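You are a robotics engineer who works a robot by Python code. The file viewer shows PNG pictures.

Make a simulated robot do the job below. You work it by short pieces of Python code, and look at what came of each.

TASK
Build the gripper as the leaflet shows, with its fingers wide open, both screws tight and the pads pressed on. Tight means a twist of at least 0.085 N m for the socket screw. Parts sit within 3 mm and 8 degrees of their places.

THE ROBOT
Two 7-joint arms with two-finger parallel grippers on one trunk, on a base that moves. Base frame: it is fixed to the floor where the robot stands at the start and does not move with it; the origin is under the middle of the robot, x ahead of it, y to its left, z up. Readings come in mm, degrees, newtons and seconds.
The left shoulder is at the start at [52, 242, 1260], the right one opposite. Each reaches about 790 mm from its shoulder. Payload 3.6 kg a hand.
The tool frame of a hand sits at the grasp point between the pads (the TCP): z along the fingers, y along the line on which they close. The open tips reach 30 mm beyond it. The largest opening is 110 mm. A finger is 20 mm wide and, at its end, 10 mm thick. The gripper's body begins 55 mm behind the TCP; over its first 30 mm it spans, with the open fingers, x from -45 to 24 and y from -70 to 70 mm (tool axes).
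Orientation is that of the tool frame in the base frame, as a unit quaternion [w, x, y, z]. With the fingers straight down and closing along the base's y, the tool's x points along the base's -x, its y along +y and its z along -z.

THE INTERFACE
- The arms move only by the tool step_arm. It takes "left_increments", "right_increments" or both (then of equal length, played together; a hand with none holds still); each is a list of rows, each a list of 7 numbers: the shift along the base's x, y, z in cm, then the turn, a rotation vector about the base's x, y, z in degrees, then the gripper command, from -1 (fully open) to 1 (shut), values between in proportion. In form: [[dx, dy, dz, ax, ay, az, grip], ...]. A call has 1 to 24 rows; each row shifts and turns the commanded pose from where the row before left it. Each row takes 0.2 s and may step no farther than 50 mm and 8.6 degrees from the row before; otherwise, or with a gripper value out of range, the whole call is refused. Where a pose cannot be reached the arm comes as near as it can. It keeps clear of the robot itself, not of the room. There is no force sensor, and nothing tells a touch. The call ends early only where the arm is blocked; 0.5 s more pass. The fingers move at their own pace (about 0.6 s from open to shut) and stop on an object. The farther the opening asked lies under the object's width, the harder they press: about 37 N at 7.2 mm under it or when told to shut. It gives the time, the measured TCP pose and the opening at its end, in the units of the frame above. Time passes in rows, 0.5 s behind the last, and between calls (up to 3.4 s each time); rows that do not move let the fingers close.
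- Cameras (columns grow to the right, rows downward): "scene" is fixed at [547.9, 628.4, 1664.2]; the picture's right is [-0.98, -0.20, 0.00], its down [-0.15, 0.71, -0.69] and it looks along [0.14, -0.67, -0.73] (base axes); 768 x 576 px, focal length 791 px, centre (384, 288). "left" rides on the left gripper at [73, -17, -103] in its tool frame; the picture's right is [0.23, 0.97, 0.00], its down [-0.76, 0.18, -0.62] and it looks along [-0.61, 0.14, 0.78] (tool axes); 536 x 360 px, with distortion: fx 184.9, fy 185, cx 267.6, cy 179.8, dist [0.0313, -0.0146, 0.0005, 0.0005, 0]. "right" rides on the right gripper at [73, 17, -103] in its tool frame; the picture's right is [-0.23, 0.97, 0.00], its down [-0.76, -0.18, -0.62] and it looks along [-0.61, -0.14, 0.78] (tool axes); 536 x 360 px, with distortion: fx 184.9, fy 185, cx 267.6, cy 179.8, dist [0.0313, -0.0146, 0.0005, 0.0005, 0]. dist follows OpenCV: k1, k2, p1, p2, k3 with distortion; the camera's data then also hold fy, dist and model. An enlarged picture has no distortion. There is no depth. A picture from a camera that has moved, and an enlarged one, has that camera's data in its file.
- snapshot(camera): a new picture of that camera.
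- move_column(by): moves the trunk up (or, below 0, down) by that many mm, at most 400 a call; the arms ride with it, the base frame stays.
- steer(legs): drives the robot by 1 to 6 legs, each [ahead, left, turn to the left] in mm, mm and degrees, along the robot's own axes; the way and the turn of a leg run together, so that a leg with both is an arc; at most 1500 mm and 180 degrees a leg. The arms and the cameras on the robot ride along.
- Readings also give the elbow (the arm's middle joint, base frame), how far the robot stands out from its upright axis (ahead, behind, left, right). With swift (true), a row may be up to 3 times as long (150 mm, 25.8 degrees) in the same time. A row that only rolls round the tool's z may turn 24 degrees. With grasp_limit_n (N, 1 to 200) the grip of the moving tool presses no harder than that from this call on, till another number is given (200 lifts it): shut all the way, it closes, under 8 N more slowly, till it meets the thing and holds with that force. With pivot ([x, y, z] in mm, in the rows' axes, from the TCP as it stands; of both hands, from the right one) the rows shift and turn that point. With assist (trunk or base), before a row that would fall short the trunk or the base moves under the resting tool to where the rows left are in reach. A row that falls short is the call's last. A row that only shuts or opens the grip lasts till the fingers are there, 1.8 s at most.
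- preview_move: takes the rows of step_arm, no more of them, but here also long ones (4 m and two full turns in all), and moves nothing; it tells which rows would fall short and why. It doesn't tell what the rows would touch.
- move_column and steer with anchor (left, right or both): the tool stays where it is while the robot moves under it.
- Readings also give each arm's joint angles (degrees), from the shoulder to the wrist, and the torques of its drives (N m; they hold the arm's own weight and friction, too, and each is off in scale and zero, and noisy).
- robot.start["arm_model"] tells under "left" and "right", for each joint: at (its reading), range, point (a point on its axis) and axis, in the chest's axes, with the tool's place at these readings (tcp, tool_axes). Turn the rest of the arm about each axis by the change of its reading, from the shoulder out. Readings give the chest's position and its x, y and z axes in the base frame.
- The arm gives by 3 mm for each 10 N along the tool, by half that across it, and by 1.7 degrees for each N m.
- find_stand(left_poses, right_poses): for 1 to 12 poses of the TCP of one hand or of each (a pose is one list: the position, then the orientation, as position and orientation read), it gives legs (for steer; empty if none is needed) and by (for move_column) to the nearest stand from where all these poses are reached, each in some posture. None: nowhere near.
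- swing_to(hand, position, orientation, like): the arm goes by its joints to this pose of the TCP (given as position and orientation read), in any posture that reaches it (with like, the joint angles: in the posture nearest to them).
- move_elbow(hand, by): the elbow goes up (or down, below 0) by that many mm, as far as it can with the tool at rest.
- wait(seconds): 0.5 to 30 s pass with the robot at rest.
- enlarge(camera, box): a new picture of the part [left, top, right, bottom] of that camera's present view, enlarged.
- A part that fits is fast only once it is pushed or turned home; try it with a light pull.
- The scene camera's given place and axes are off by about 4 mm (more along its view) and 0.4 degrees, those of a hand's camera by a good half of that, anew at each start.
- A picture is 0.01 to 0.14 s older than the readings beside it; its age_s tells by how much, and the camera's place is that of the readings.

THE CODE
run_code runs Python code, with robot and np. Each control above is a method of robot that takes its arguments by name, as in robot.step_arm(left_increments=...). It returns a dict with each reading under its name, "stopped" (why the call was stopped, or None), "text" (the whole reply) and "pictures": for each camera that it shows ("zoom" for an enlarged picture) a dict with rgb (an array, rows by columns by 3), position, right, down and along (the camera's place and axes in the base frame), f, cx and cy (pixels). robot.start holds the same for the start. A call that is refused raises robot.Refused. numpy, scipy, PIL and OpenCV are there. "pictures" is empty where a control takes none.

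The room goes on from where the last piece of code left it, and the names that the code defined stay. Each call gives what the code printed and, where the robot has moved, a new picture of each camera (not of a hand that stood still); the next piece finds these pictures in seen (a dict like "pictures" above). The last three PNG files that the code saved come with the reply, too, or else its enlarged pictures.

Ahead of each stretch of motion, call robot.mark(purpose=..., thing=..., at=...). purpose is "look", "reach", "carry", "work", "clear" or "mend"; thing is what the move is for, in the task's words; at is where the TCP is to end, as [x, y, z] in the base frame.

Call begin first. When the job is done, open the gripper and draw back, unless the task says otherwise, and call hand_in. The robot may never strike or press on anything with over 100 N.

Request:
begin()

```text
The code runs in /workdir/runs/start0.
t: 0.0
left_position: [421.9, 231.6, 1182.2]
left_orientation: [0.001, 0.0, 1.0, 0.0]
left_opening: 110.0
left_joint angles: [109.3, 51.3, -86.6, 111.5, 147.4, -124.5, 105.3]
left_joint torques: [13.81, -0.19, 8.15, -2.33, 0.11, -0.08, 0.0]
left_elbow: [263.1, 465.6, 1314.6]
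right_position: [394.9, -115.1, 1234.7]
right_orientation: [-0.001, 0.0, 1.0, 0.001]
right_opening: 110.0
right_joint angles: [125.6, 32.7, -96.0, 108.1, -99.4, 112.8, -142.4]
right_joint torques: [12.13, -1.19, 6.69, -3.15, 0.05, -0.05, -0.03]
right_elbow: [294.8, -387.1, 1398.8]
trunk travel left (down, up): [-375.0, 388.0]
robot x, y, heading: [-0.7, 1.8, 0.1]
stands out: [477.0, 293.0, 532.0, 447.0]
chest position: [33.5, -0.4, 1261.2]
chest axes: [[0.996, 0.0, -0.0891], [0.0, 1.0, -0.0001], [0.0891, 0.0001, 0.996]]
at 0 s; pictures: scene, right, left
```

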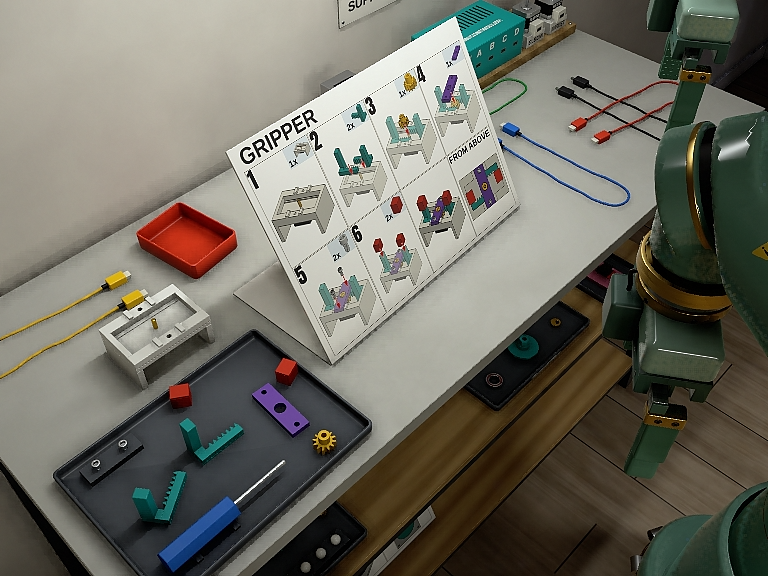

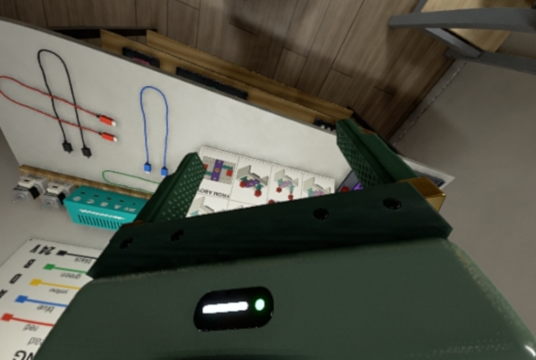

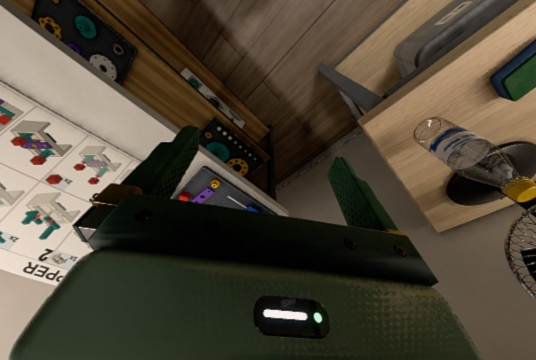

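```python
from PIL import Image
import cv2
print(robot.start.keys())
print(robot.start['arm_model'])
def Z(box,name,cam='scene'):
    r=robot.enlarge(camera=cam,box=box)
    p=r['pictures']['zoom']
    Image.fromarray(p['rgb']).save(name)
    return p
p=Z([220,90,400,250],'a.png'); print(p['rgb'].shape,{k:v for k,v in p.items() if k!='rgb'})
p=Z([350,10,530,190],'b.png')
p=Z([280,200,450,370],'c.png')
```

```text
dict_keys(['stopped', 'text', 't', 'left_position', 'left_orientation', 'left_opening', 'left_joint angles', 'left_joint torques', 'left_elbow', 'right_position', 'right_orientation', 'right_opening', 'right_joint angles', 'right_joint torques', 'right_elbow', 'trunk travel left (down, up)', 'robot x, y, heading', 'stands out', 'chest position', 'chest axes', 'pictures', 'arm_model'])
{'left': {'at': [109.34, 51.27, -86.59, 111.49, 147.36, -124.55, 105.34], 'range': [[-66.0, 170.0], [-23.0, 147.0], [-147.0, 147.0], [2.0, 144.0], [-164.0, 164.0], [-164.0, 164.0], [-172.0, 172.0]], 'point': [[19.4, 173.6, 0.2], [19.4, 241.6, 0.2], [74.6, 314.7, 19.7], [224.4, 466.8, 74.2], [289.4, 401.4, 103.1], [377.3, 231.6, 145.5], [382.3, 231.6, 90.7]], 'axis': [[0.0, -1.0, -0.0001], [-0.3317, -0.0001, 0.9434], [-0.5903, -0.7801, -0.2076], [0.3749, -0.0372, -0.9263], [-0.449, 0.8669, -0.2165], [-0.8768, 0.2286, 0.4231], [-0.0897, 0.0004, 0.996]], 'slides': [False, False, False, False, False, False, False], 'tcp': [394.4, 231.6, -43.7], 'tool_axes': [[-0.996, -0.0008, -0.0897], [-0.0008, 1.0, -0.0005], [0.0897, -0.0004, -0.996]]}, 'right': {'at': [125.6, 32.67, -96.05, 108.05, -99.35, 112.8, -142.43], 'range': [[-66.0, 170.0], [-23.0, 147.0], [-147.0, 147.0], [2.0, 144.0], [-164.0, 164.0], [-164.0, 164.0], [-172.0, 172.0]], 'point': [[19.4, -173.8, 0.2], [19.4, -241.8, 0.2], [83.4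, -292.3, 46.1], [247.4, -385.8, 159.8], [294.9, -304.4, 181.4], [346.1, -115.8, 193.9], [350.9, -115.8, 139.1]], 'axis': [[0.0, -1.0, -0.0001], [0.5825, 0.0, -0.8128], [0.6842, -0.5399, 0.4903], [-0.5331, 0.0886, 0.8414], [0.2612, 0.9632, 0.064], [-0.4819, 0.6862, -0.5448], [0.0886, 0.0003, -0.9961]], 'slides': [False, False, False, False, False, False, False], 'tcp': [362.9, -115.8, 4.6], 'tool_axes': [[-0.9961, -0.0005, -0.0886], [-0.0005, 1.0, 0.0002], [0.0886, 0.0003, -0.9961]]}}
(576, 768, 3) {'position': array([ 547.9,  628.4, 1664.2]), 'right': array([-0.9792, -0.203 ,  0.    ]), 'down': array([-0.1478,  0.7131, -0.6853]), 'along': array([ 0.1391, -0.671 , -0.7283]), 'f': 2848.6, 'cx': 650.4, 'cy': 712.8, 'age_s': 0.086}
at 0 s; pictures: a.png, b.png, c.png
```

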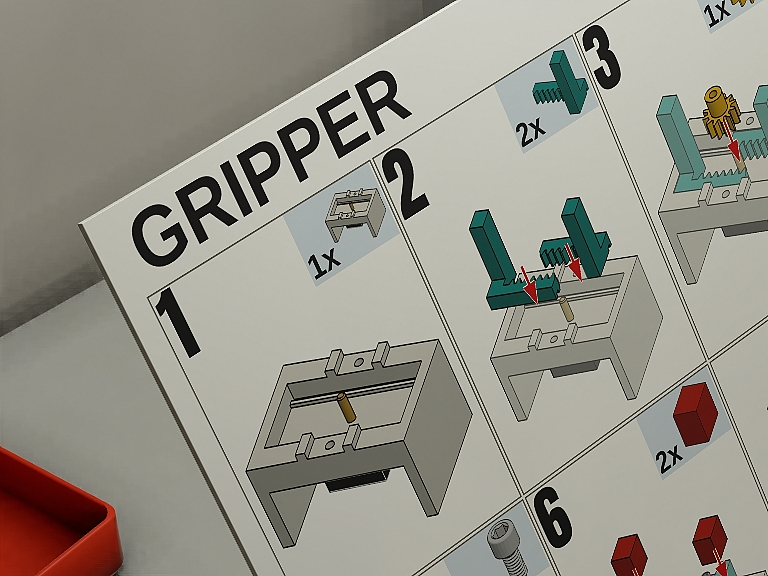

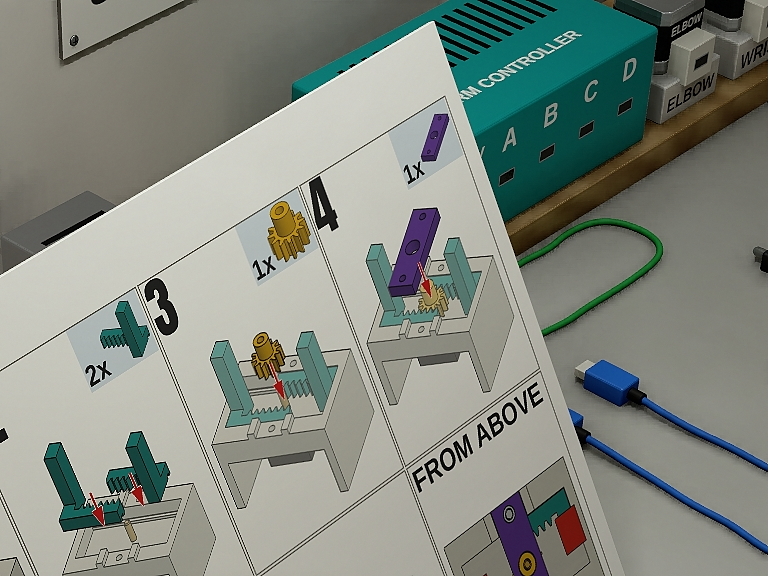

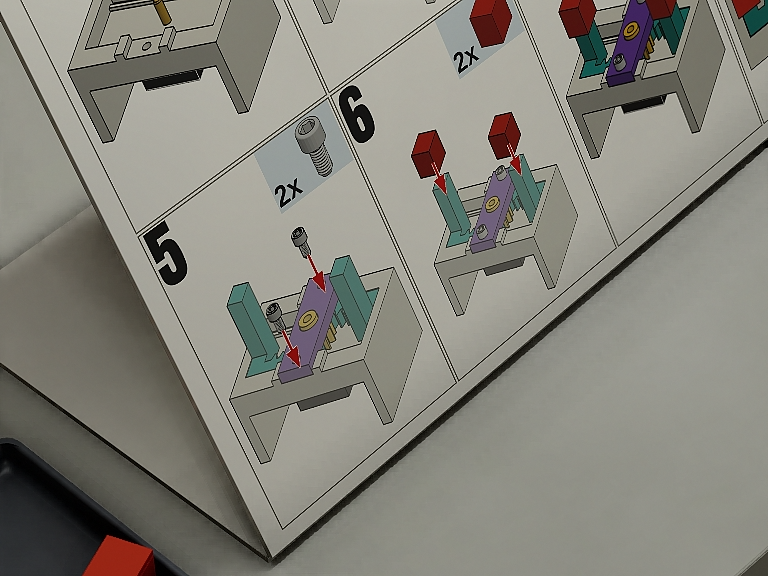

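```python
p=Z([405,140,533,250],'a.png')
p=Z([90,280,222,395],'b.png')
p=Z([45,330,385,576],'c.png')
```

```text
at 0 s; pictures: a.png, b.png, c.png
```

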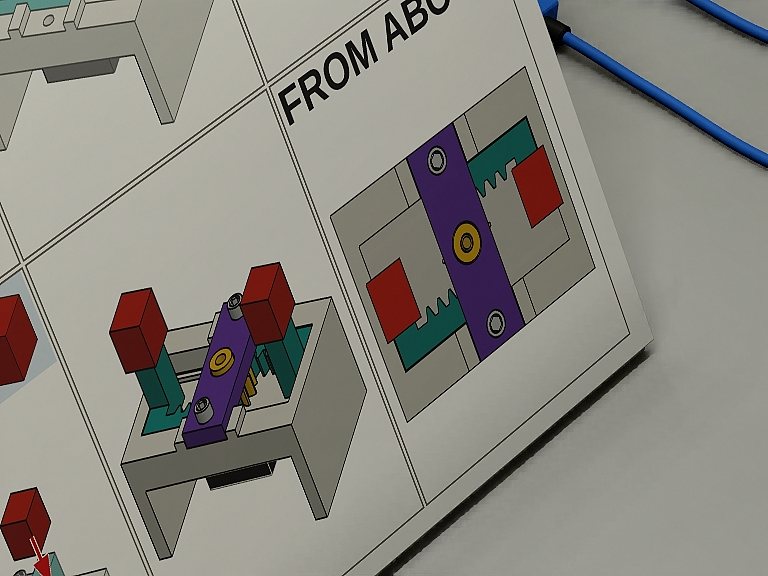

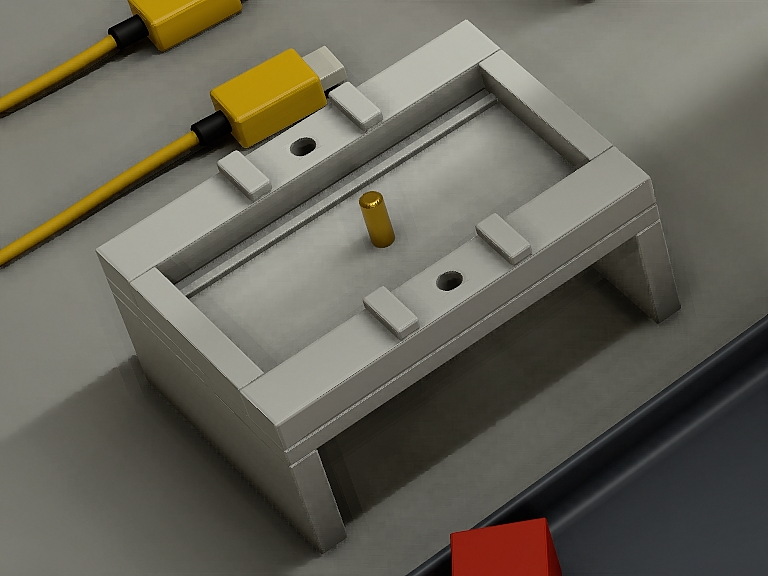

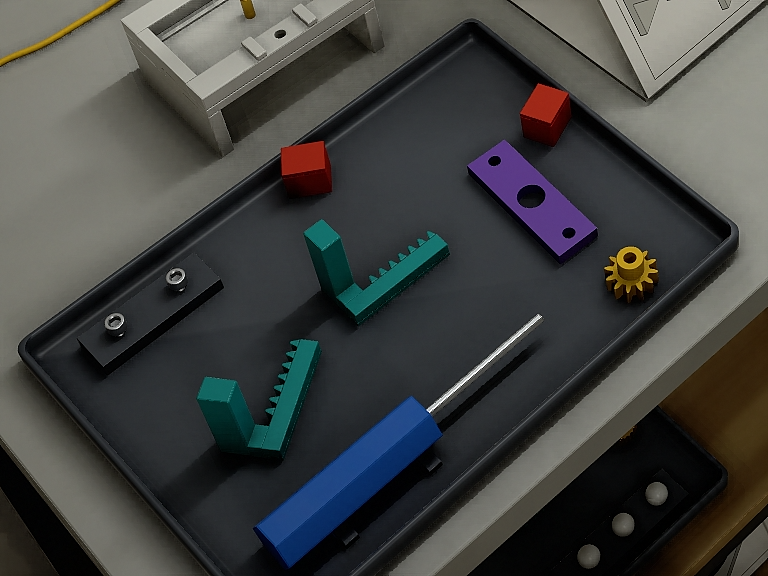

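```python
ZS={}
ZS['racks']=Z([120,405,260,535],'a.png')
ZS['bar']=Z([240,350,355,465],'b.png')
ZS['screws']=Z([65,415,165,495],'c.png')
```

```text
at 0 s; pictures: a.png, b.png, c.png
```

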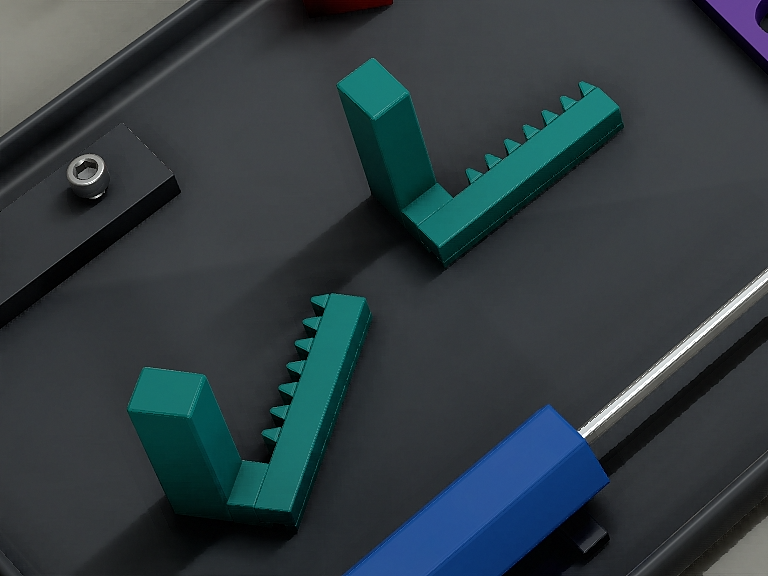

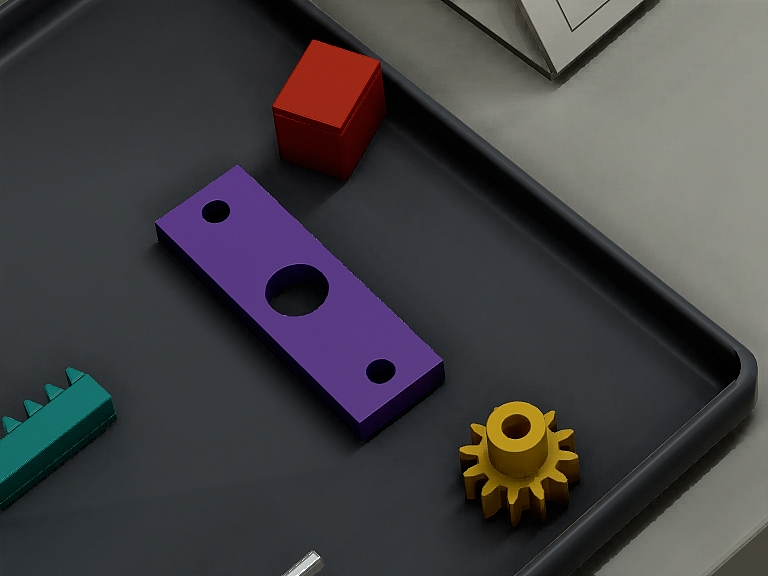

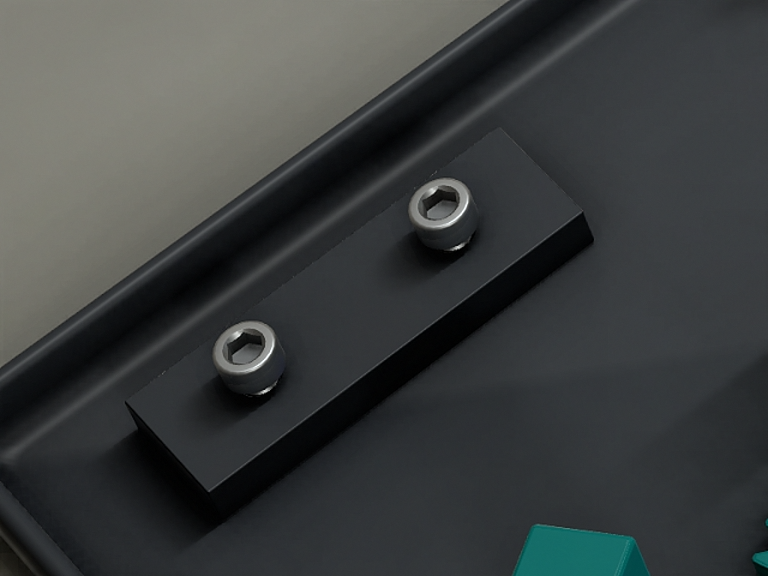

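```python
ZS['driver']=Z([150,450,300,576],'a.png')
ZS['l2']=Z([320,125,405,215],'b.png')
ZS['l3']=Z([450,150,520,225],'c.png')
```

```text
at 0 s; pictures: a.png, b.png, c.png
```

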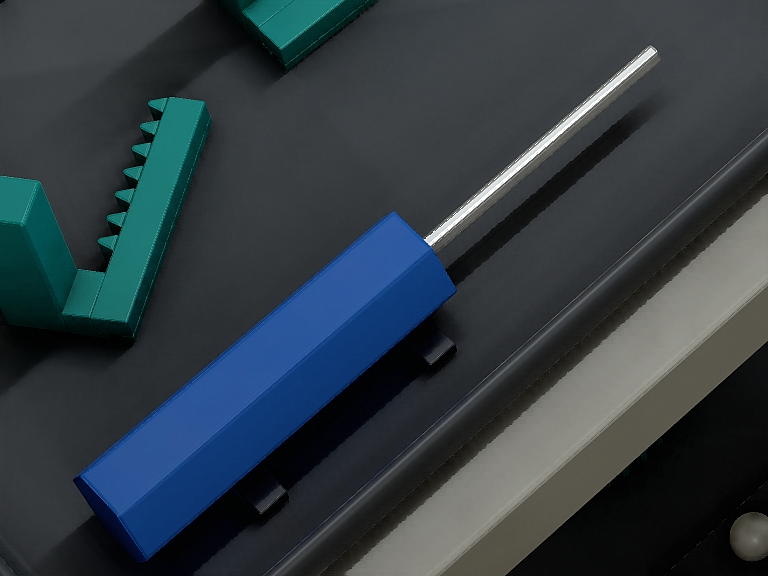

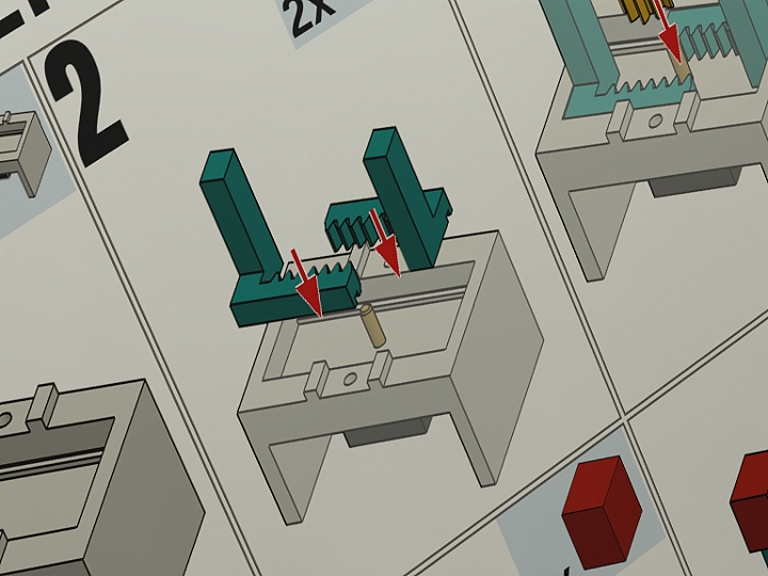

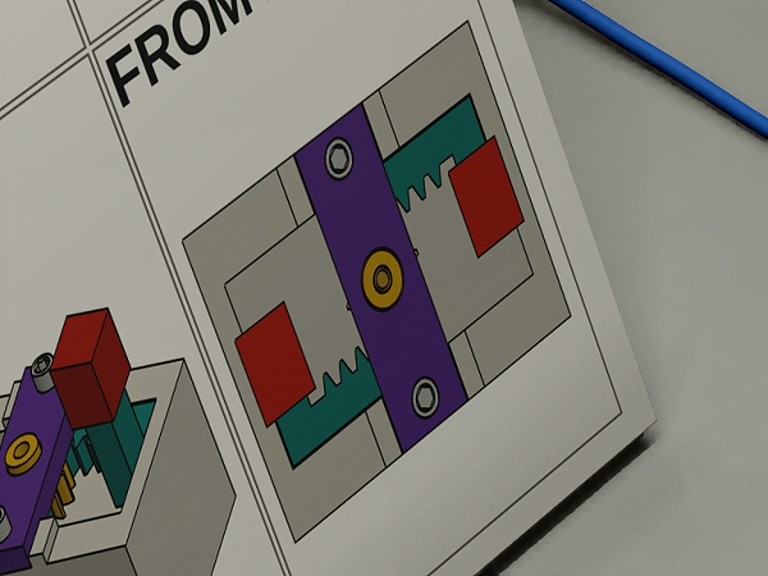

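```python
def ray(p,u,v):
    if 'dist' in p and p['dist'] is not None and np.any(np.array(p['dist'])!=0):
        K=np.array([[p['f'],0,p['cx']],[0,p.get('fy',p['f']),p['cy']],[0,0,1.]])
        x,y=cv2.undistortPoints(np.array([[[u,v]]],float),K,np.array(p['dist'],float))[0,0]
    else:
        x=(u-p['cx'])/p['f']; y=(v-p['cy'])/p.get('fy',p['f'])
    d=np.array(p['along'])+x*np.array(p['right'])+y*np.array(p['down'])
    return np.array(p['position'],float), d/np.linalg.norm(d)
def onz(p,u,v,z):
    o,d=ray(p,u,v); return o+d*(z-o[2])/d[2]
def proj(p,X):
    X=np.atleast_2d(np.array(X,float))-np.array(p['position'])
    c=np.stack([X@p['right'],X@p['down'],X@p['along']],1)
    x=c[:,0]/c[:,2]; y=c[:,1]/c[:,2]
    if 'dist' in p and p['dist'] is not None:
        k1,k2,p1,p2,k3=p['dist']; r2=x*x+y*y; s=1+k1*r2+k2*r2**2+k3*r2**3
        x,y=x*s+2*p1*x*y+p2*(r2+2*x*x), y*s+p1*(r2+2*y*y)+2*p2*x*y
    return np.stack([p['cx']+p['f']*x,p['cy']+p.get('fy',p['f'])*y],1)
def tri(obs):
    A=np.zeros((3,3));b=np.zeros(3);R=[]
    for p,u,v in obs:
        o,d=ray(p,u,v);M=np.eye(3)-np.outer(d,d);A+=M;b+=M@o;R.append((o,M))
    X=np.linalg.solve(A,b)
    return X,[round(float(np.linalg.norm(M@(X-o))),2) for o,M in R]
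S0=robot.start['pictures']['scene'];L0=robot.start['pictures']['left'];R0=robot.start['pictures']['right']
print({k:v for k,v in L0.items() if k!='rgb'})
# rectified leaflet mosaic
src=np.float32([[227,151],[457,16],[520,208],[331,365]]); W,H=2100,1400
Hm=cv2.getPerspectiveTransform(np.float32([[0,0],[W,0],[W,H],[0,H]]),src)
out=np.zeros((H,W,3),np.uint8)
yy,xx=np.mgrid[0:H,0:W]; q=np.stack([xx,yy,np.ones_like(xx)],-1)@Hm.T; U=q[...,0]/q[...,2];V=q[...,1]/q[...,2]
for x0 in range(220,530,120):
  for y0 in range(10,370,88):
    m=(U>=x0)&(U<x0+120)&(V>=y0)&(V<y0+88)
    if not m.any(): continue
    p=robot.enlarge(camera='scene',box=[x0-4,y0-4,x0+124,y0+92])['pictures']['zoom']
    s=p['f']/S0['f']
    im=cv2.remap(p['rgb'],((U-S0['cx'])*s+p['cx']).astype('f4'),((V-S0['cy'])*s+p['cy']).astype('f4'),cv2.INTER_LINEAR)
    out[m]=im[m]
Image.fromarray(out[200:820]).save('a.png');Image.fromarray(out[760:]).save('b.png')
ZS['L0']=Z([140,100,320,235],'c.png','left')
```

```text
{'position': array([ 348.4,  215.6, 1285.7]), 'right': array([-0.2281,  0.9737, -0.001 ]), 'down': array([0.7621, 0.1791, 0.6222]), 'along': array([ 0.6061,  0.1411, -0.7829]), 'f': 184.9, 'cx': 267.6, 'cy': 179.8, 'fy': 185.0, 'dist': array([ 0.0313, -0.0146,  0.0005,  0.0005,  0.    ]), 'model': 'radial', 'age_s': 0.099}
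at 0 s; pictures: c.png
```

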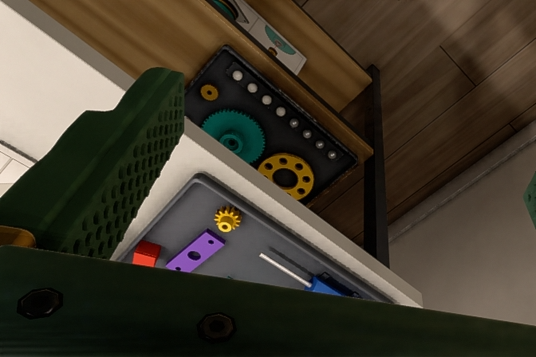

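View /workdir/runs/start0/a.png

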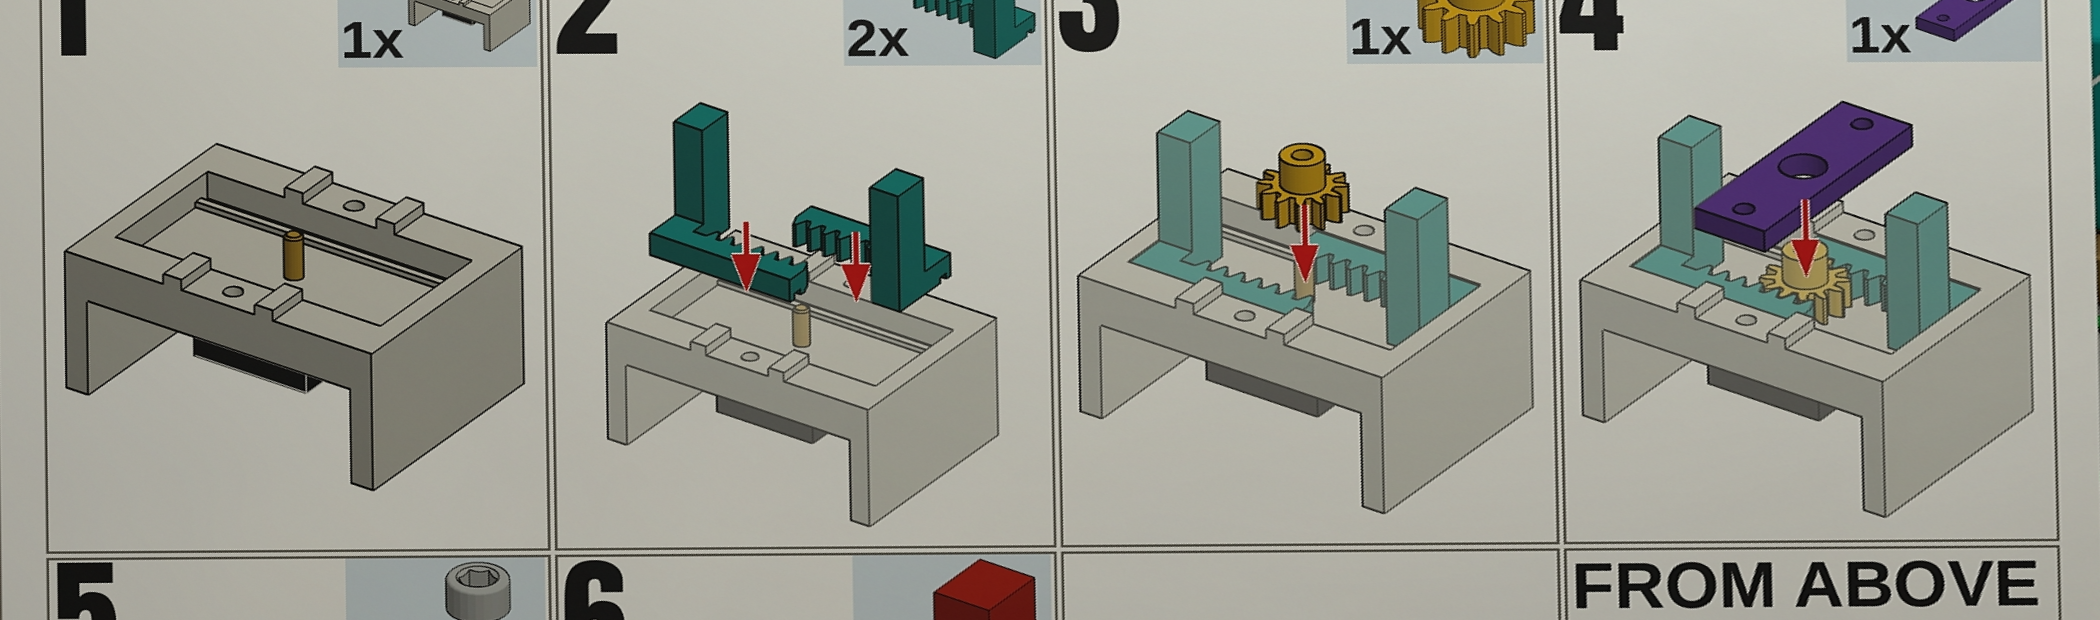

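View /workdir/runs/start0/b.png

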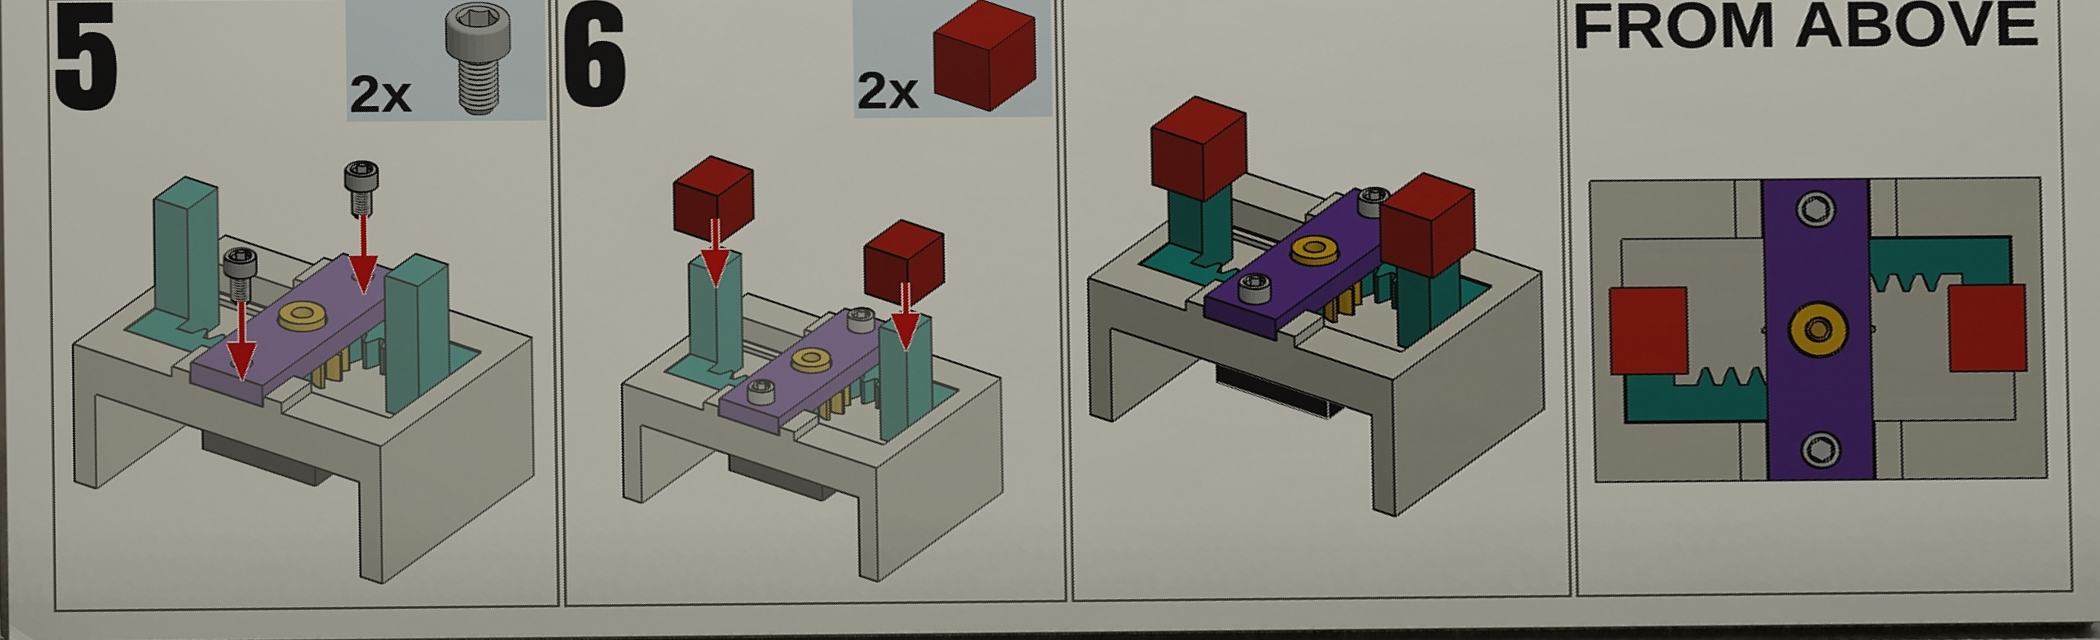

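```python
ZS['L1']=Z([180,155,270,215],'c.png','left')
print(tri([(ZS['bar'],516,425),(ZS['L0'],225,226)]))
print(tri([(ZS['driver'],655,51),(ZS['L0'],261,255)]))
print(tri([(ZS['bar'],380,371),(ZS['L0'],210,241)]))
print(tri([(ZS['bar'],297,290),(ZS['L0'],194,256)]))
ZS['frame']=Z([90,275,222,395],'b.png')
```

```text
(array([720.02117494, 145.15650053, 876.08110119]), [1.17, 1.17])
(array([755.41128279, 187.56763994, 875.23374803]), [1.23, 1.23])
(array([759.199709  , 127.66631082, 861.9237038 ]), [1.9, 1.9])
(array([784.62701399, 110.97206027, 864.86672636]), [2.07, 2.07])
at 0 s; pictures: c.png, b.png
```

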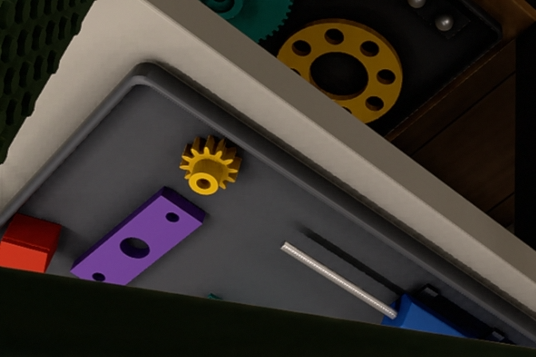

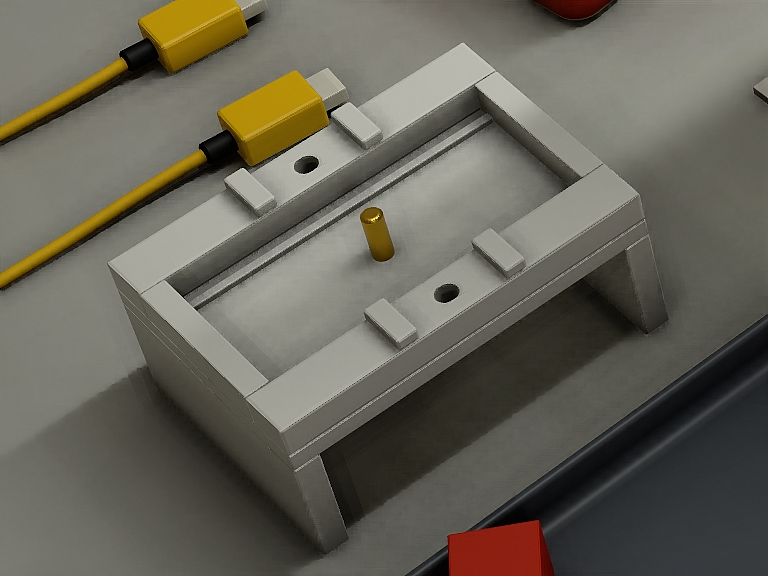

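```python
np.set_printoptions(precision=1,suppress=True)
print(tri([(ZS['bar'],516,425),(ZS['L1'],204,184)]))
print(tri([(ZS['driver'],655,51),(ZS['L1'],284,246)]))
print(tri([(ZS['bar'],380,371),(ZS['L1'],172,217)]))
print(tri([(ZS['bar'],297,290),(ZS['L1'],134,248)]))
print(tri([(ZS['bar'],216,211),(ZS['L1'],99,277)]))
zt=853
for n,uv in dict(edge1=(232,560),edge2=(640,215),corner=(75,575),leftedge=(2,460),back1=(0,297),back2=(230,170),leafF1=(331,365),leafF2=(520,208),leafB=(233,294),
   tray1=(253,331),tray2=(370,425),tray3=(54,475)).items(): print(n,onz(S0,*uv,zt))
F=ZS['frame']
for n,uv in dict(f1=(332,551),f2=(668,322),f3=(148,380)).items(): print(n,onz(F,*uv,zt))
for h in (35,40,45,50):
  print(h,[onz(F,*uv,zt+h) for uv in [(282,433),(640,196),(463,43),(108,263)]])
a=onz(S0,331,365,zt);b=onz(S0,520,208,zt)
for z in (1000,1030,1060,1090): 
    c=onz(S0,227,151,z);d=onz(S0,457,16,z); print(z,c,d,np.linalg.norm(c-d),np.linalg.norm(a-b),(c-a)@(b-a)/np.linalg.norm(a-b))
```

```text
(array([719.8, 145.8, 877.7]), [1.48, 1.48])
(array([755.6, 187.2, 874.8]), [1.28, 1.28])
(array([758.7, 128.9, 863.7]), [1.81, 1.81])
(array([784.8, 110.6, 864.2]), [2.07, 2.07])
(array([811. ,  92.5, 864.5]), [1.87, 1.87])
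edge1 [780.5 302.8 853. ]
edge2 [ 347.8 -350.4  853. ]
corner [936.4 351.8 853. ]
leftedge [1083.9  241.9  853. ]
back1 [1223.     6.4  853. ]
back2 [1003.6 -327.6  853. ]
leafF1 [742.1  28.4 853. ]
leafF2 [ 530.4 -329.2  853. ]
leafB [907.1 -64.9 853. ]
tray1 [858.6  -5.9 853. ]
tray2 [673.2 107.4 853. ]
tray3 [1014.9  247.7  853. ]
f1 [960.9 113.7 853. ]
f2 [901.6  22.5 853. ]
f3 [1032.9   70.5  853. ]
35 [array([970.7, 103.7, 888. ]), array([909. ,   8.3, 888. ]), array([978., -36., 888.]), array([1039.9,   59.7,  888. ])]
40 [array([968. , 107.1, 893. ]), array([906.7,  12.3, 893. ]), array([975.3, -31.7, 893. ]), array([1036.8,   63.4,  893. ])]
45 [array([965.2, 110.5, 898. ]), array([904.4,  16.3, 898. ]), array([972.5, -27.4, 898. ]), array([1033.6,   67.1,  898. ])]
50 [array([962.5, 113.9, 903. ]), array([902. ,  20.3, 903. ]), array([969.7, -23.1, 903. ]), array([1030.4,   70.7,  903. ])]
1000 [ 939.  -193.3 1000. ] [ 682.1 -631.8 1000. ] 508.1916245388619 415.60797115391557 90.42738567345555
1030 [ 921.3 -156.2 1030. ] [ 676.1 -574.8 1030. ] 485.238073295011 415.60797115391557 67.49102647571192
1060 [ 903.7 -119.  1060. ] [ 670.  -517.9 1060. ] 462.28452205115974 415.60797115391557 44.55466727796831
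1090 [ 886.   -81.9 1090. ] [ 663.9 -461.  1090. ] 439.3309708073089 415.60797115391557 21.618308080224637
at 0 s; pictures: none, as the robot has not moved
```

```python
TU=np.array([0.833,-0.553,0]);TU/=np.linalg.norm(TU);TV=np.array([-TU[1],TU[0],0])
def uv_(X): return np.array([X@TU,X@TV,X[2]])
def topview(p,z,name,rng=(-600,1400,-900,1400),s=0.4):
    xs=np.arange(rng[1],rng[0],-1/s);ys=np.arange(rng[3],rng[2],-1/s)
    Y,X=np.meshgrid(ys,xs);P=np.stack([X,Y,np.full_like(X,z)],-1).reshape(-1,3)
    q=proj(p,P).reshape(X.shape+(2,)).astype('f4')
    d=(P-p['position']);c=(d@p['along'])/np.linalg.norm(d,axis=1)
    q[c.reshape(X.shape)<0.45]=-5
    im=cv2.remap(p['rgb'],q[...,0],q[...,1],cv2.INTER_LINEAR)
    for x in range(rng[0],rng[1]+1,200):
        r=int((rng[1]-x)*s);cv2.line(im,(0,r),(im.shape[1],r),(0,90,200),1);cv2.putText(im,str(x),(0,r),0,0.4,(255,255,0))
    for y in range(rng[2]//200*200,rng[3]+1,200):
        r=int((rng[3]-y)*s);cv2.line(im,(r,0),(r,im.shape[0]),(0,90,200),1);cv2.putText(im,str(y),(r,12),0,0.4,(255,255,0))
    Image.fromarray(im).save(name)
Image.fromarray(np.vstack([cv2.resize(np.clip((p['rgb']/255.)**0.7*255,0,255).astype('u1'),None,fx=2,fy=2,interpolation=cv2.INTER_CUBIC) for p in (L0,R0)])).save('a.png')
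topview(L0,0,'b.png');topview(L0,750,'c.png')
```

```text
at 0 s; pictures: a.png, b.png, c.png
```

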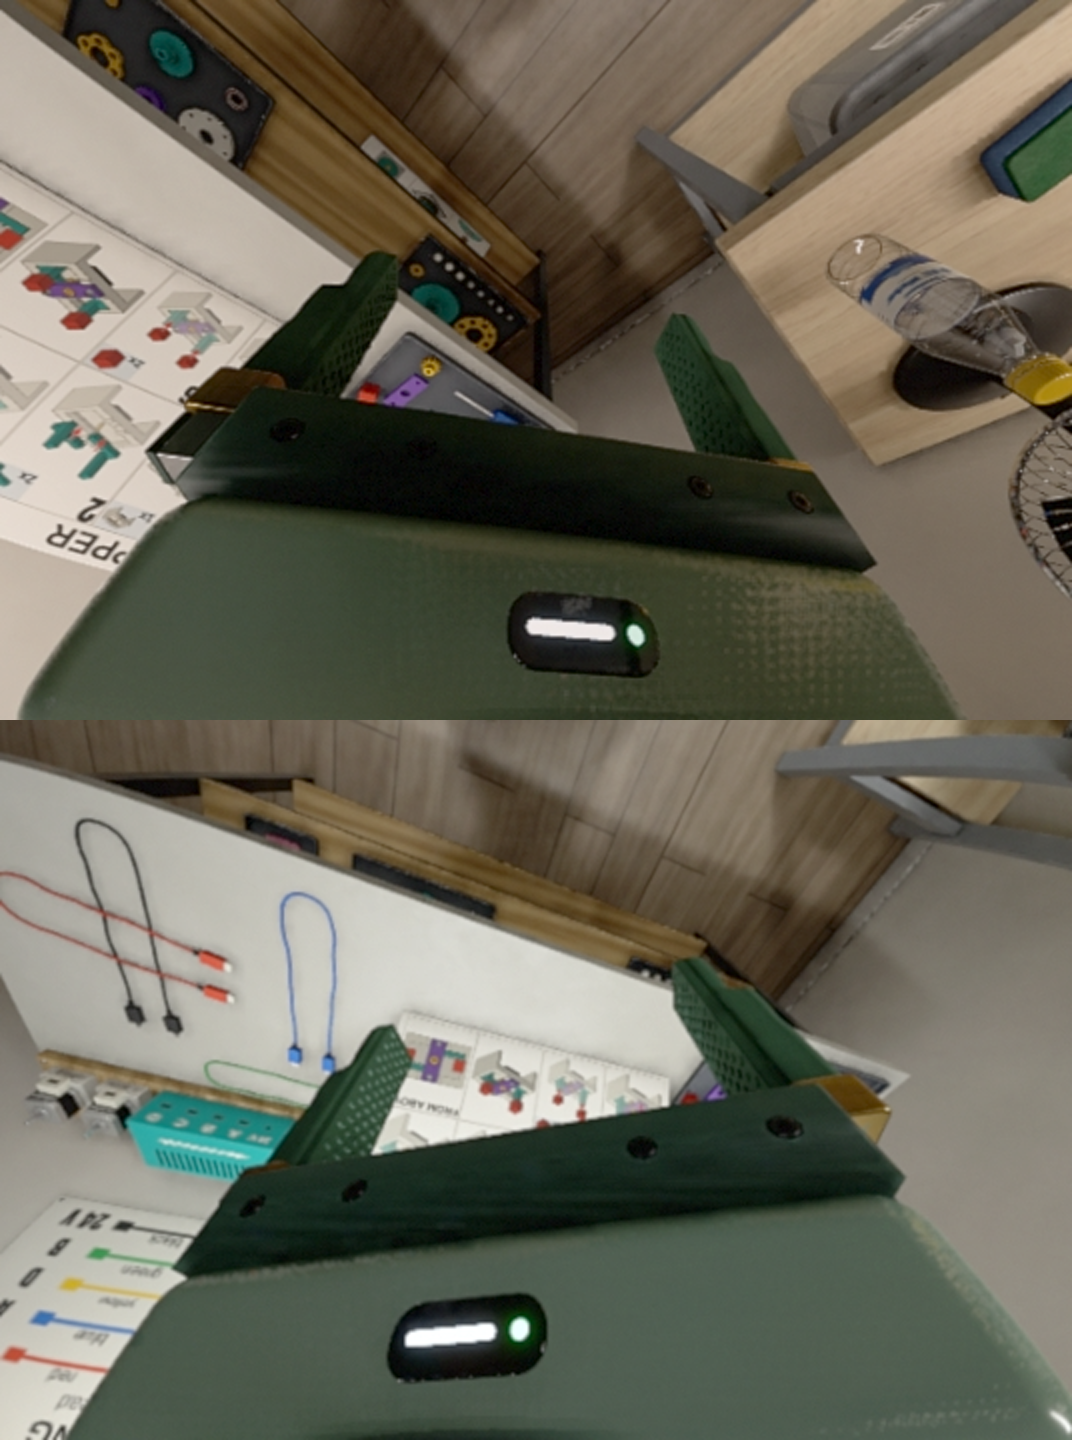

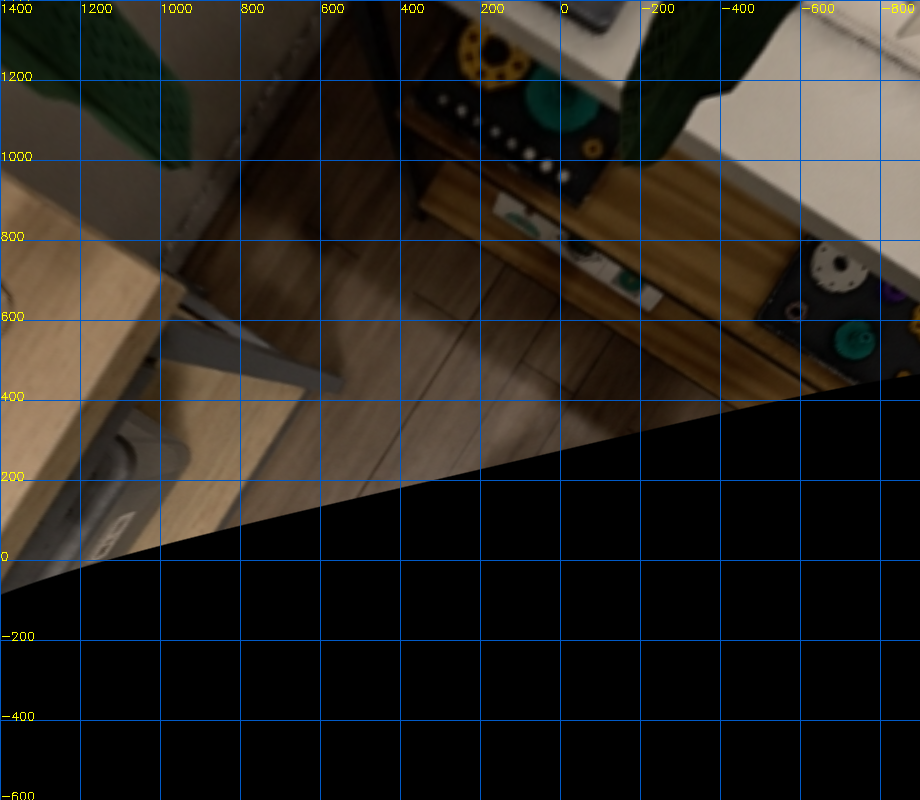

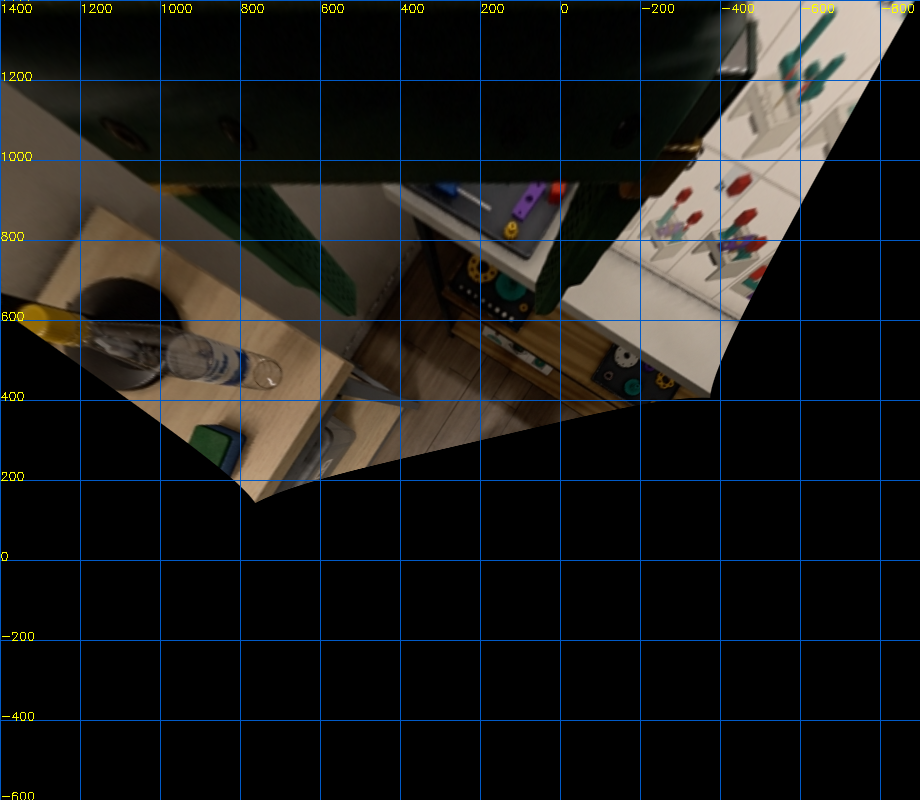

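```python
from scipy.spatial.transform import Rotation as Rot
def q2R(q): return Rot.from_quat([q[1],q[2],q[3],q[0]]).as_matrix()
def R2q(R):
    x,y,z,w=Rot.from_matrix(R).as_quat(); return [w,x,y,z]
def Rz(a): return Rot.from_euler('z',a,degrees=True).as_matrix()
RD=np.diag([-1.,1,-1])
def down(yaw): return Rz(yaw)@RD
def pose(p,R): return [float(v) for v in list(p)+R2q(R)]
print(onz(S0,640,545,100),onz(S0,640,545,300),onz(S0,640,545,1260), proj(S0,[263,465,1314]),proj(S0,[52,242,1260]),proj(S0,[0,0,300]),proj(S0,[300,0,200]))
print(tri([(L0,320,68),(R0,390,24)]))
for n,(p,u,v,z) in dict(s1=(ZS['screws'],441,205,875),s2=(ZS['screws'],245,348,875),r1=(ZS['racks'],373,88,903),r2=(ZS['racks'],167,392,903),p1=(ZS['bar'],328,84,878),p2=(S0,180,391,878)).items(): print(n,onz(p,u,v,z),uv_(onz(p,u,v,z)))
PL=[pose([969,42,930],down(-33)),pose([969,42,990],down(57)),pose([1000,25,935],down(-33)),pose([720,146,890],down(-33)),pose([970,215,900],down(-33))]
r=robot.find_stand(left_poses=PL);print(r['text'])
r=robot.find_stand(right_poses=PL);print(r['text'])
r=robot.find_stand(left_poses=PL,right_poses=[pose([940,0,930],down(-33))]);print(r['text'])
```

```text
[ 176.6 -202.5  100. ] [224.1 -96.2 300. ] [ 452.   413.7 1260. ] [[1143.9  691.1]] [[1304.9  410. ]] [[776.4 623.5]] [[585.6 610.2]]
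(array([445. , 553.9,  11.2]), [1.46, 1.46])
s1 [944.  204.1 875. ] [673.6 692.2 875. ]
s2 [963.2 234.7 875. ] [672.6 728.3 875. ]
r1 [868.5 181.4 903. ] [623.2 631.5 903. ]
r2 [885.1 272.7 903. ] [586.5 716.7 903. ]
p1 [790.   60.9 878. ] [624.5 487.7 878. ]
p2 [905.9 122.7 878. ] [686.9 603.3 878. ]
legs: [[300.0, 0.0, 0.0], [0.0, 0.0, -60.0]]
by: 0.0
legs: [[450.0, 225.0, 0.0], [0.0, 0.0, 15.0]]
by: 0.0
legs: [[375.0, 150.0, 0.0], [0.0, 0.0, -15.0]]
by: -200.0
at 0 s; pictures: scene
```

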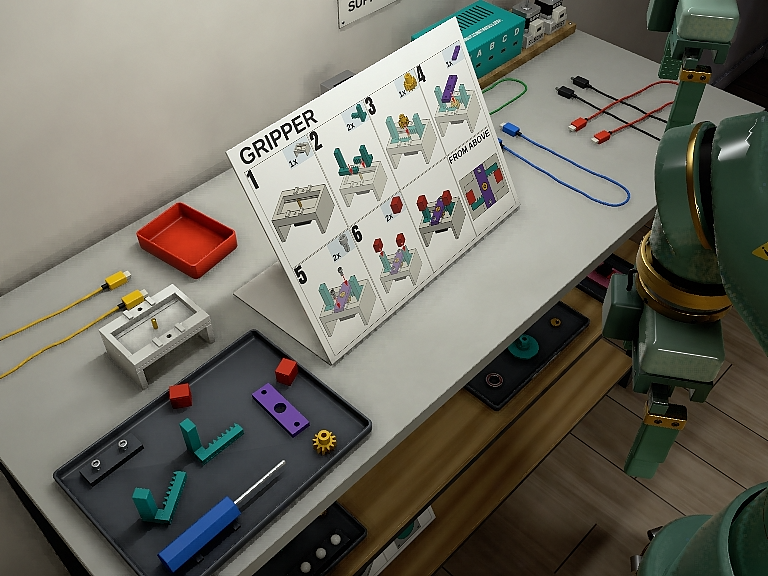

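```python
from scipy.optimize import least_squares
AM=robot.start['arm_model']
def fk(q,hand='left'):
    m=AM[hand];R=np.eye(3);t=np.zeros(3);pts=[]
    for i in range(7):
        p=np.array(m['point'][i]);a=np.array(m['axis'][i]);a=a/np.linalg.norm(a)
        pts.append(R@p+t)
        Ri=Rot.from_rotvec(a*np.radians(q[i]-m['at'][i])).as_matrix()
        t=R@(p-Ri@p)+t;R=R@Ri
    return R@np.array(m['tcp'])+t,R@np.array(m['tool_axes']).T,np.array(pts)
def chest_at(u,v,head,dz=0):
    R=Rz(head)@np.array(robot.start['chest axes']).T
    return u*TU+v*TV+Rz(head)@np.array([34.2,-2,1261.2+dz]),R
def ik(p,Rt,ch,ez,q0,hand='left',w=0.05):
    cp,cR=ch;lo,hi=np.array(AM[hand]['range']).T
    def f(q):
        a,b,pts=fk(q,hand)
        return np.r_[cR@a+cp-p,200*Rot.from_matrix(cR@b@Rt.T).as_rotvec(),w*((cR@pts[3]+cp)[2]-ez)]
    s=least_squares(f,np.clip(q0,lo+1,hi-1),bounds=(lo,hi))
    a,b,pts=fk(s.x,hand)
    return s.x,np.linalg.norm(s.fun[:6]),pts@cR.T+cp
def raydist(pts,X):
    o=S0['position'];d=(X-o)/np.linalg.norm(X-o);out=[]
    for i in range(1,5):
        for t in np.linspace(0,1,8):
            w=pts[i]*(1-t)+pts[i+1]*t-o; out.append(np.linalg.norm(w-d*(w@d)))
    return min(out)
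q0=np.array(AM['left']['at'])
for (u,v,h) in [(165,300,-45),(165,250,-55),(165,200,-55),(165,300,-60)]:
  for ez in (1100,1280,1400):
    ch=chest_at(u,v,h)
    for n,p in dict(fr=[994,25,935],scr=[963,235,900],gear=[720,146,895]).items():
        q,e,pts=ik(np.array(p,float),down(-33),ch,ez,q0)
        print(u,v,h,ez,n,q.round(0),round(e,1),uv_(pts[3]).round(0),round(raydist(pts,np.array(p)-[0,0,30])))
```

```text
165 300 -45 1100 fr [  56.   23.  -13.   51.   69. -125.   51.] 0.0 [ 527.  590. 1100.] 44
165 300 -45 1100 scr [  19.   58.  -12.   84.   94. -111.   49.] 0.0 [ 385.  766. 1100.] 12
165 300 -45 1100 gear [  18.   61.  -40.  130.   88. -110.  101.] 0.0 [ 375.  770. 1100.] 37
165 300 -45 1280 fr [ 102.   31. -147.   51.  153.  -66.   33.] 0.0 [ 566.  612. 1268.] 88
165 300 -45 1280 scr [ 111.   68. -147.   84.  119.  -58.   35.] 0.0 [ 453.  775. 1273.] 45
165 300 -45 1280 gear [ 108.   57. -147.  130.   78.  -60.  107.] 0.0 [ 496.  735. 1277.] 66
165 300 -45 1400 fr [ 102.   31. -147.   51.  153.  -66.   33.] 0.5 [ 566.  612. 1268.] 88
165 300 -45 1400 scr [ 111.   68. -147.   84.  119.  -58.   35.] 0.1 [ 453.  775. 1273.] 45
165 300 -45 1400 gear [ 108.   57. -147.  130.   78.  -60.  107.] 0.2 [ 496.  735. 1277.] 66
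165 250 -55 1100 fr [  42.   46.  -13.   63.   87. -123.   54.] 0.0 [ 528.  602. 1100.] 33
165 250 -55 1100 scr [ 122.   94. -147.   82.  112.  -70.   30.] 0.4 [ 422.  742. 1235.] 30
165 250 -55 1100 gear [ 110.   95. -147.  135.   77.  -73.   92.] 0.3 [ 414.  745. 1234.] 47
165 250 -55 1280 fr [ 108.   55. -147.   63.  140.  -64.   33.] 0.0 [ 573.  611. 1279.] 102
165 250 -55 1280 scr [-22.  98. -19.  82. 123. -55.  22.] 0.0 [ 454.  727. 1280.] 76
165 250 -55 1280 gear [-27.  99. -17. 135.  72. -59.  96.] 0.0 [ 458.  725. 1280.] 87
165 250 -55 1400 fr [ 108.   55. -147.   63.  140.  -64.   33.] 0.2 [ 573.  611. 1279.] 102
165 250 -55 1400 scr [-46. 120. -23.  82. 164. -33. -10.] 0.2 [ 524.  664. 1330.] 129
165 250 -55 1400 gear [-54. 146. -19. 135.   6. -22. 169.] 0.1 [ 584.  540. 1366.] 119
165 200 -55 1100 fr [  41.   46.   -3.   57.   81. -124.   44.] 0.0 [ 526.  554. 1100.] 61
165 200 -55 1100 scr [ 119.   93. -147.   72.  119.  -68.   17.] 0.4 [ 425.  691. 1237.] 66
165 200 -55 1100 gear [ 118.  112. -147.  131.   82.  -83.   75.] 0.6 [ 330.  709. 1197.] 18
165 200 -55 1280 fr [ 106.   58. -147.   57.  144.  -66.   25.] 0.0 [ 565.  575. 1271.] 120
165 200 -55 1280 scr [-31. 100. -16.  72. 136. -53.   7.] 0.0 [ 461.  673. 1280.] 109
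165 200 -55 1280 gear [ 44. 100. -87. 131.  76. -59.  80.] 0.0 [ 403.  700. 1280.] 70
165 200 -55 1400 fr [ 107.   58. -147.   57.  144.  -66.   25.] 0.3 [ 564.  575. 1271.] 120
165 200 -55 1400 scr [-46. 113. -21.  72. 164. -42. -13.] 0.3 [ 505.  638. 1308.] 129
165 200 -55 1400 gear [-48. 137. -27. 131.   4. -18. 157.] 0.1 [ 561.  542. 1371.] 119
165 300 -60 1100 fr [  35.   51.  -13.   72.   94. -122.   63.] 0.0 [ 537.  650. 1100.] 4
165 300 -60 1100 scr [ 141.  114. -147.   93.   99.  -93.   44.] 1.8 [ 394.  779. 1161.] 20
165 300 -60 1100 gear [ -33.   54.    9.  139.   83. -111.   96.] 0.0 [ 355.  758. 1100.] 27
165 300 -60 1280 fr [ 110.   62. -143.   72.  130.  -65.   45.] 0.0 [ 585.  656. 1280.] 75
165 300 -60 1280 scr [ 34.  98. -71.  92. 113. -56.  34.] 0.0 [ 458.  771. 1280.] 59
165 300 -60 1280 gear [-44. 102.  -3. 139.  66. -60. 112.] 0.0 [ 517.  734. 1280.] 103
165 300 -60 1400 fr [ 112.   60. -147.   72.  132.  -63.   44.] 0.1 [ 587.  652. 1285.] 81
165 300 -60 1400 scr [-40. 122. -32.  92. 164. -24. -10.] 0.1 [ 552.  681. 1349.] 129
165 300 -60 1400 gear [-56. 146. -15. 139.  13. -29. 172.] 0.1 [ 611.  549. 1358.] 119
at 0 s; pictures: none, as the robot has not moved
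```

```python
ZS['base']=Z([568,426,768,576],'a.png')
ZS['hand']=Z([560,250,768,490],'b.png')
ZS['handR']=Z([600,0,768,150],'c.png')
```

```text
at 0 s; pictures: a.png, b.png, c.png
```

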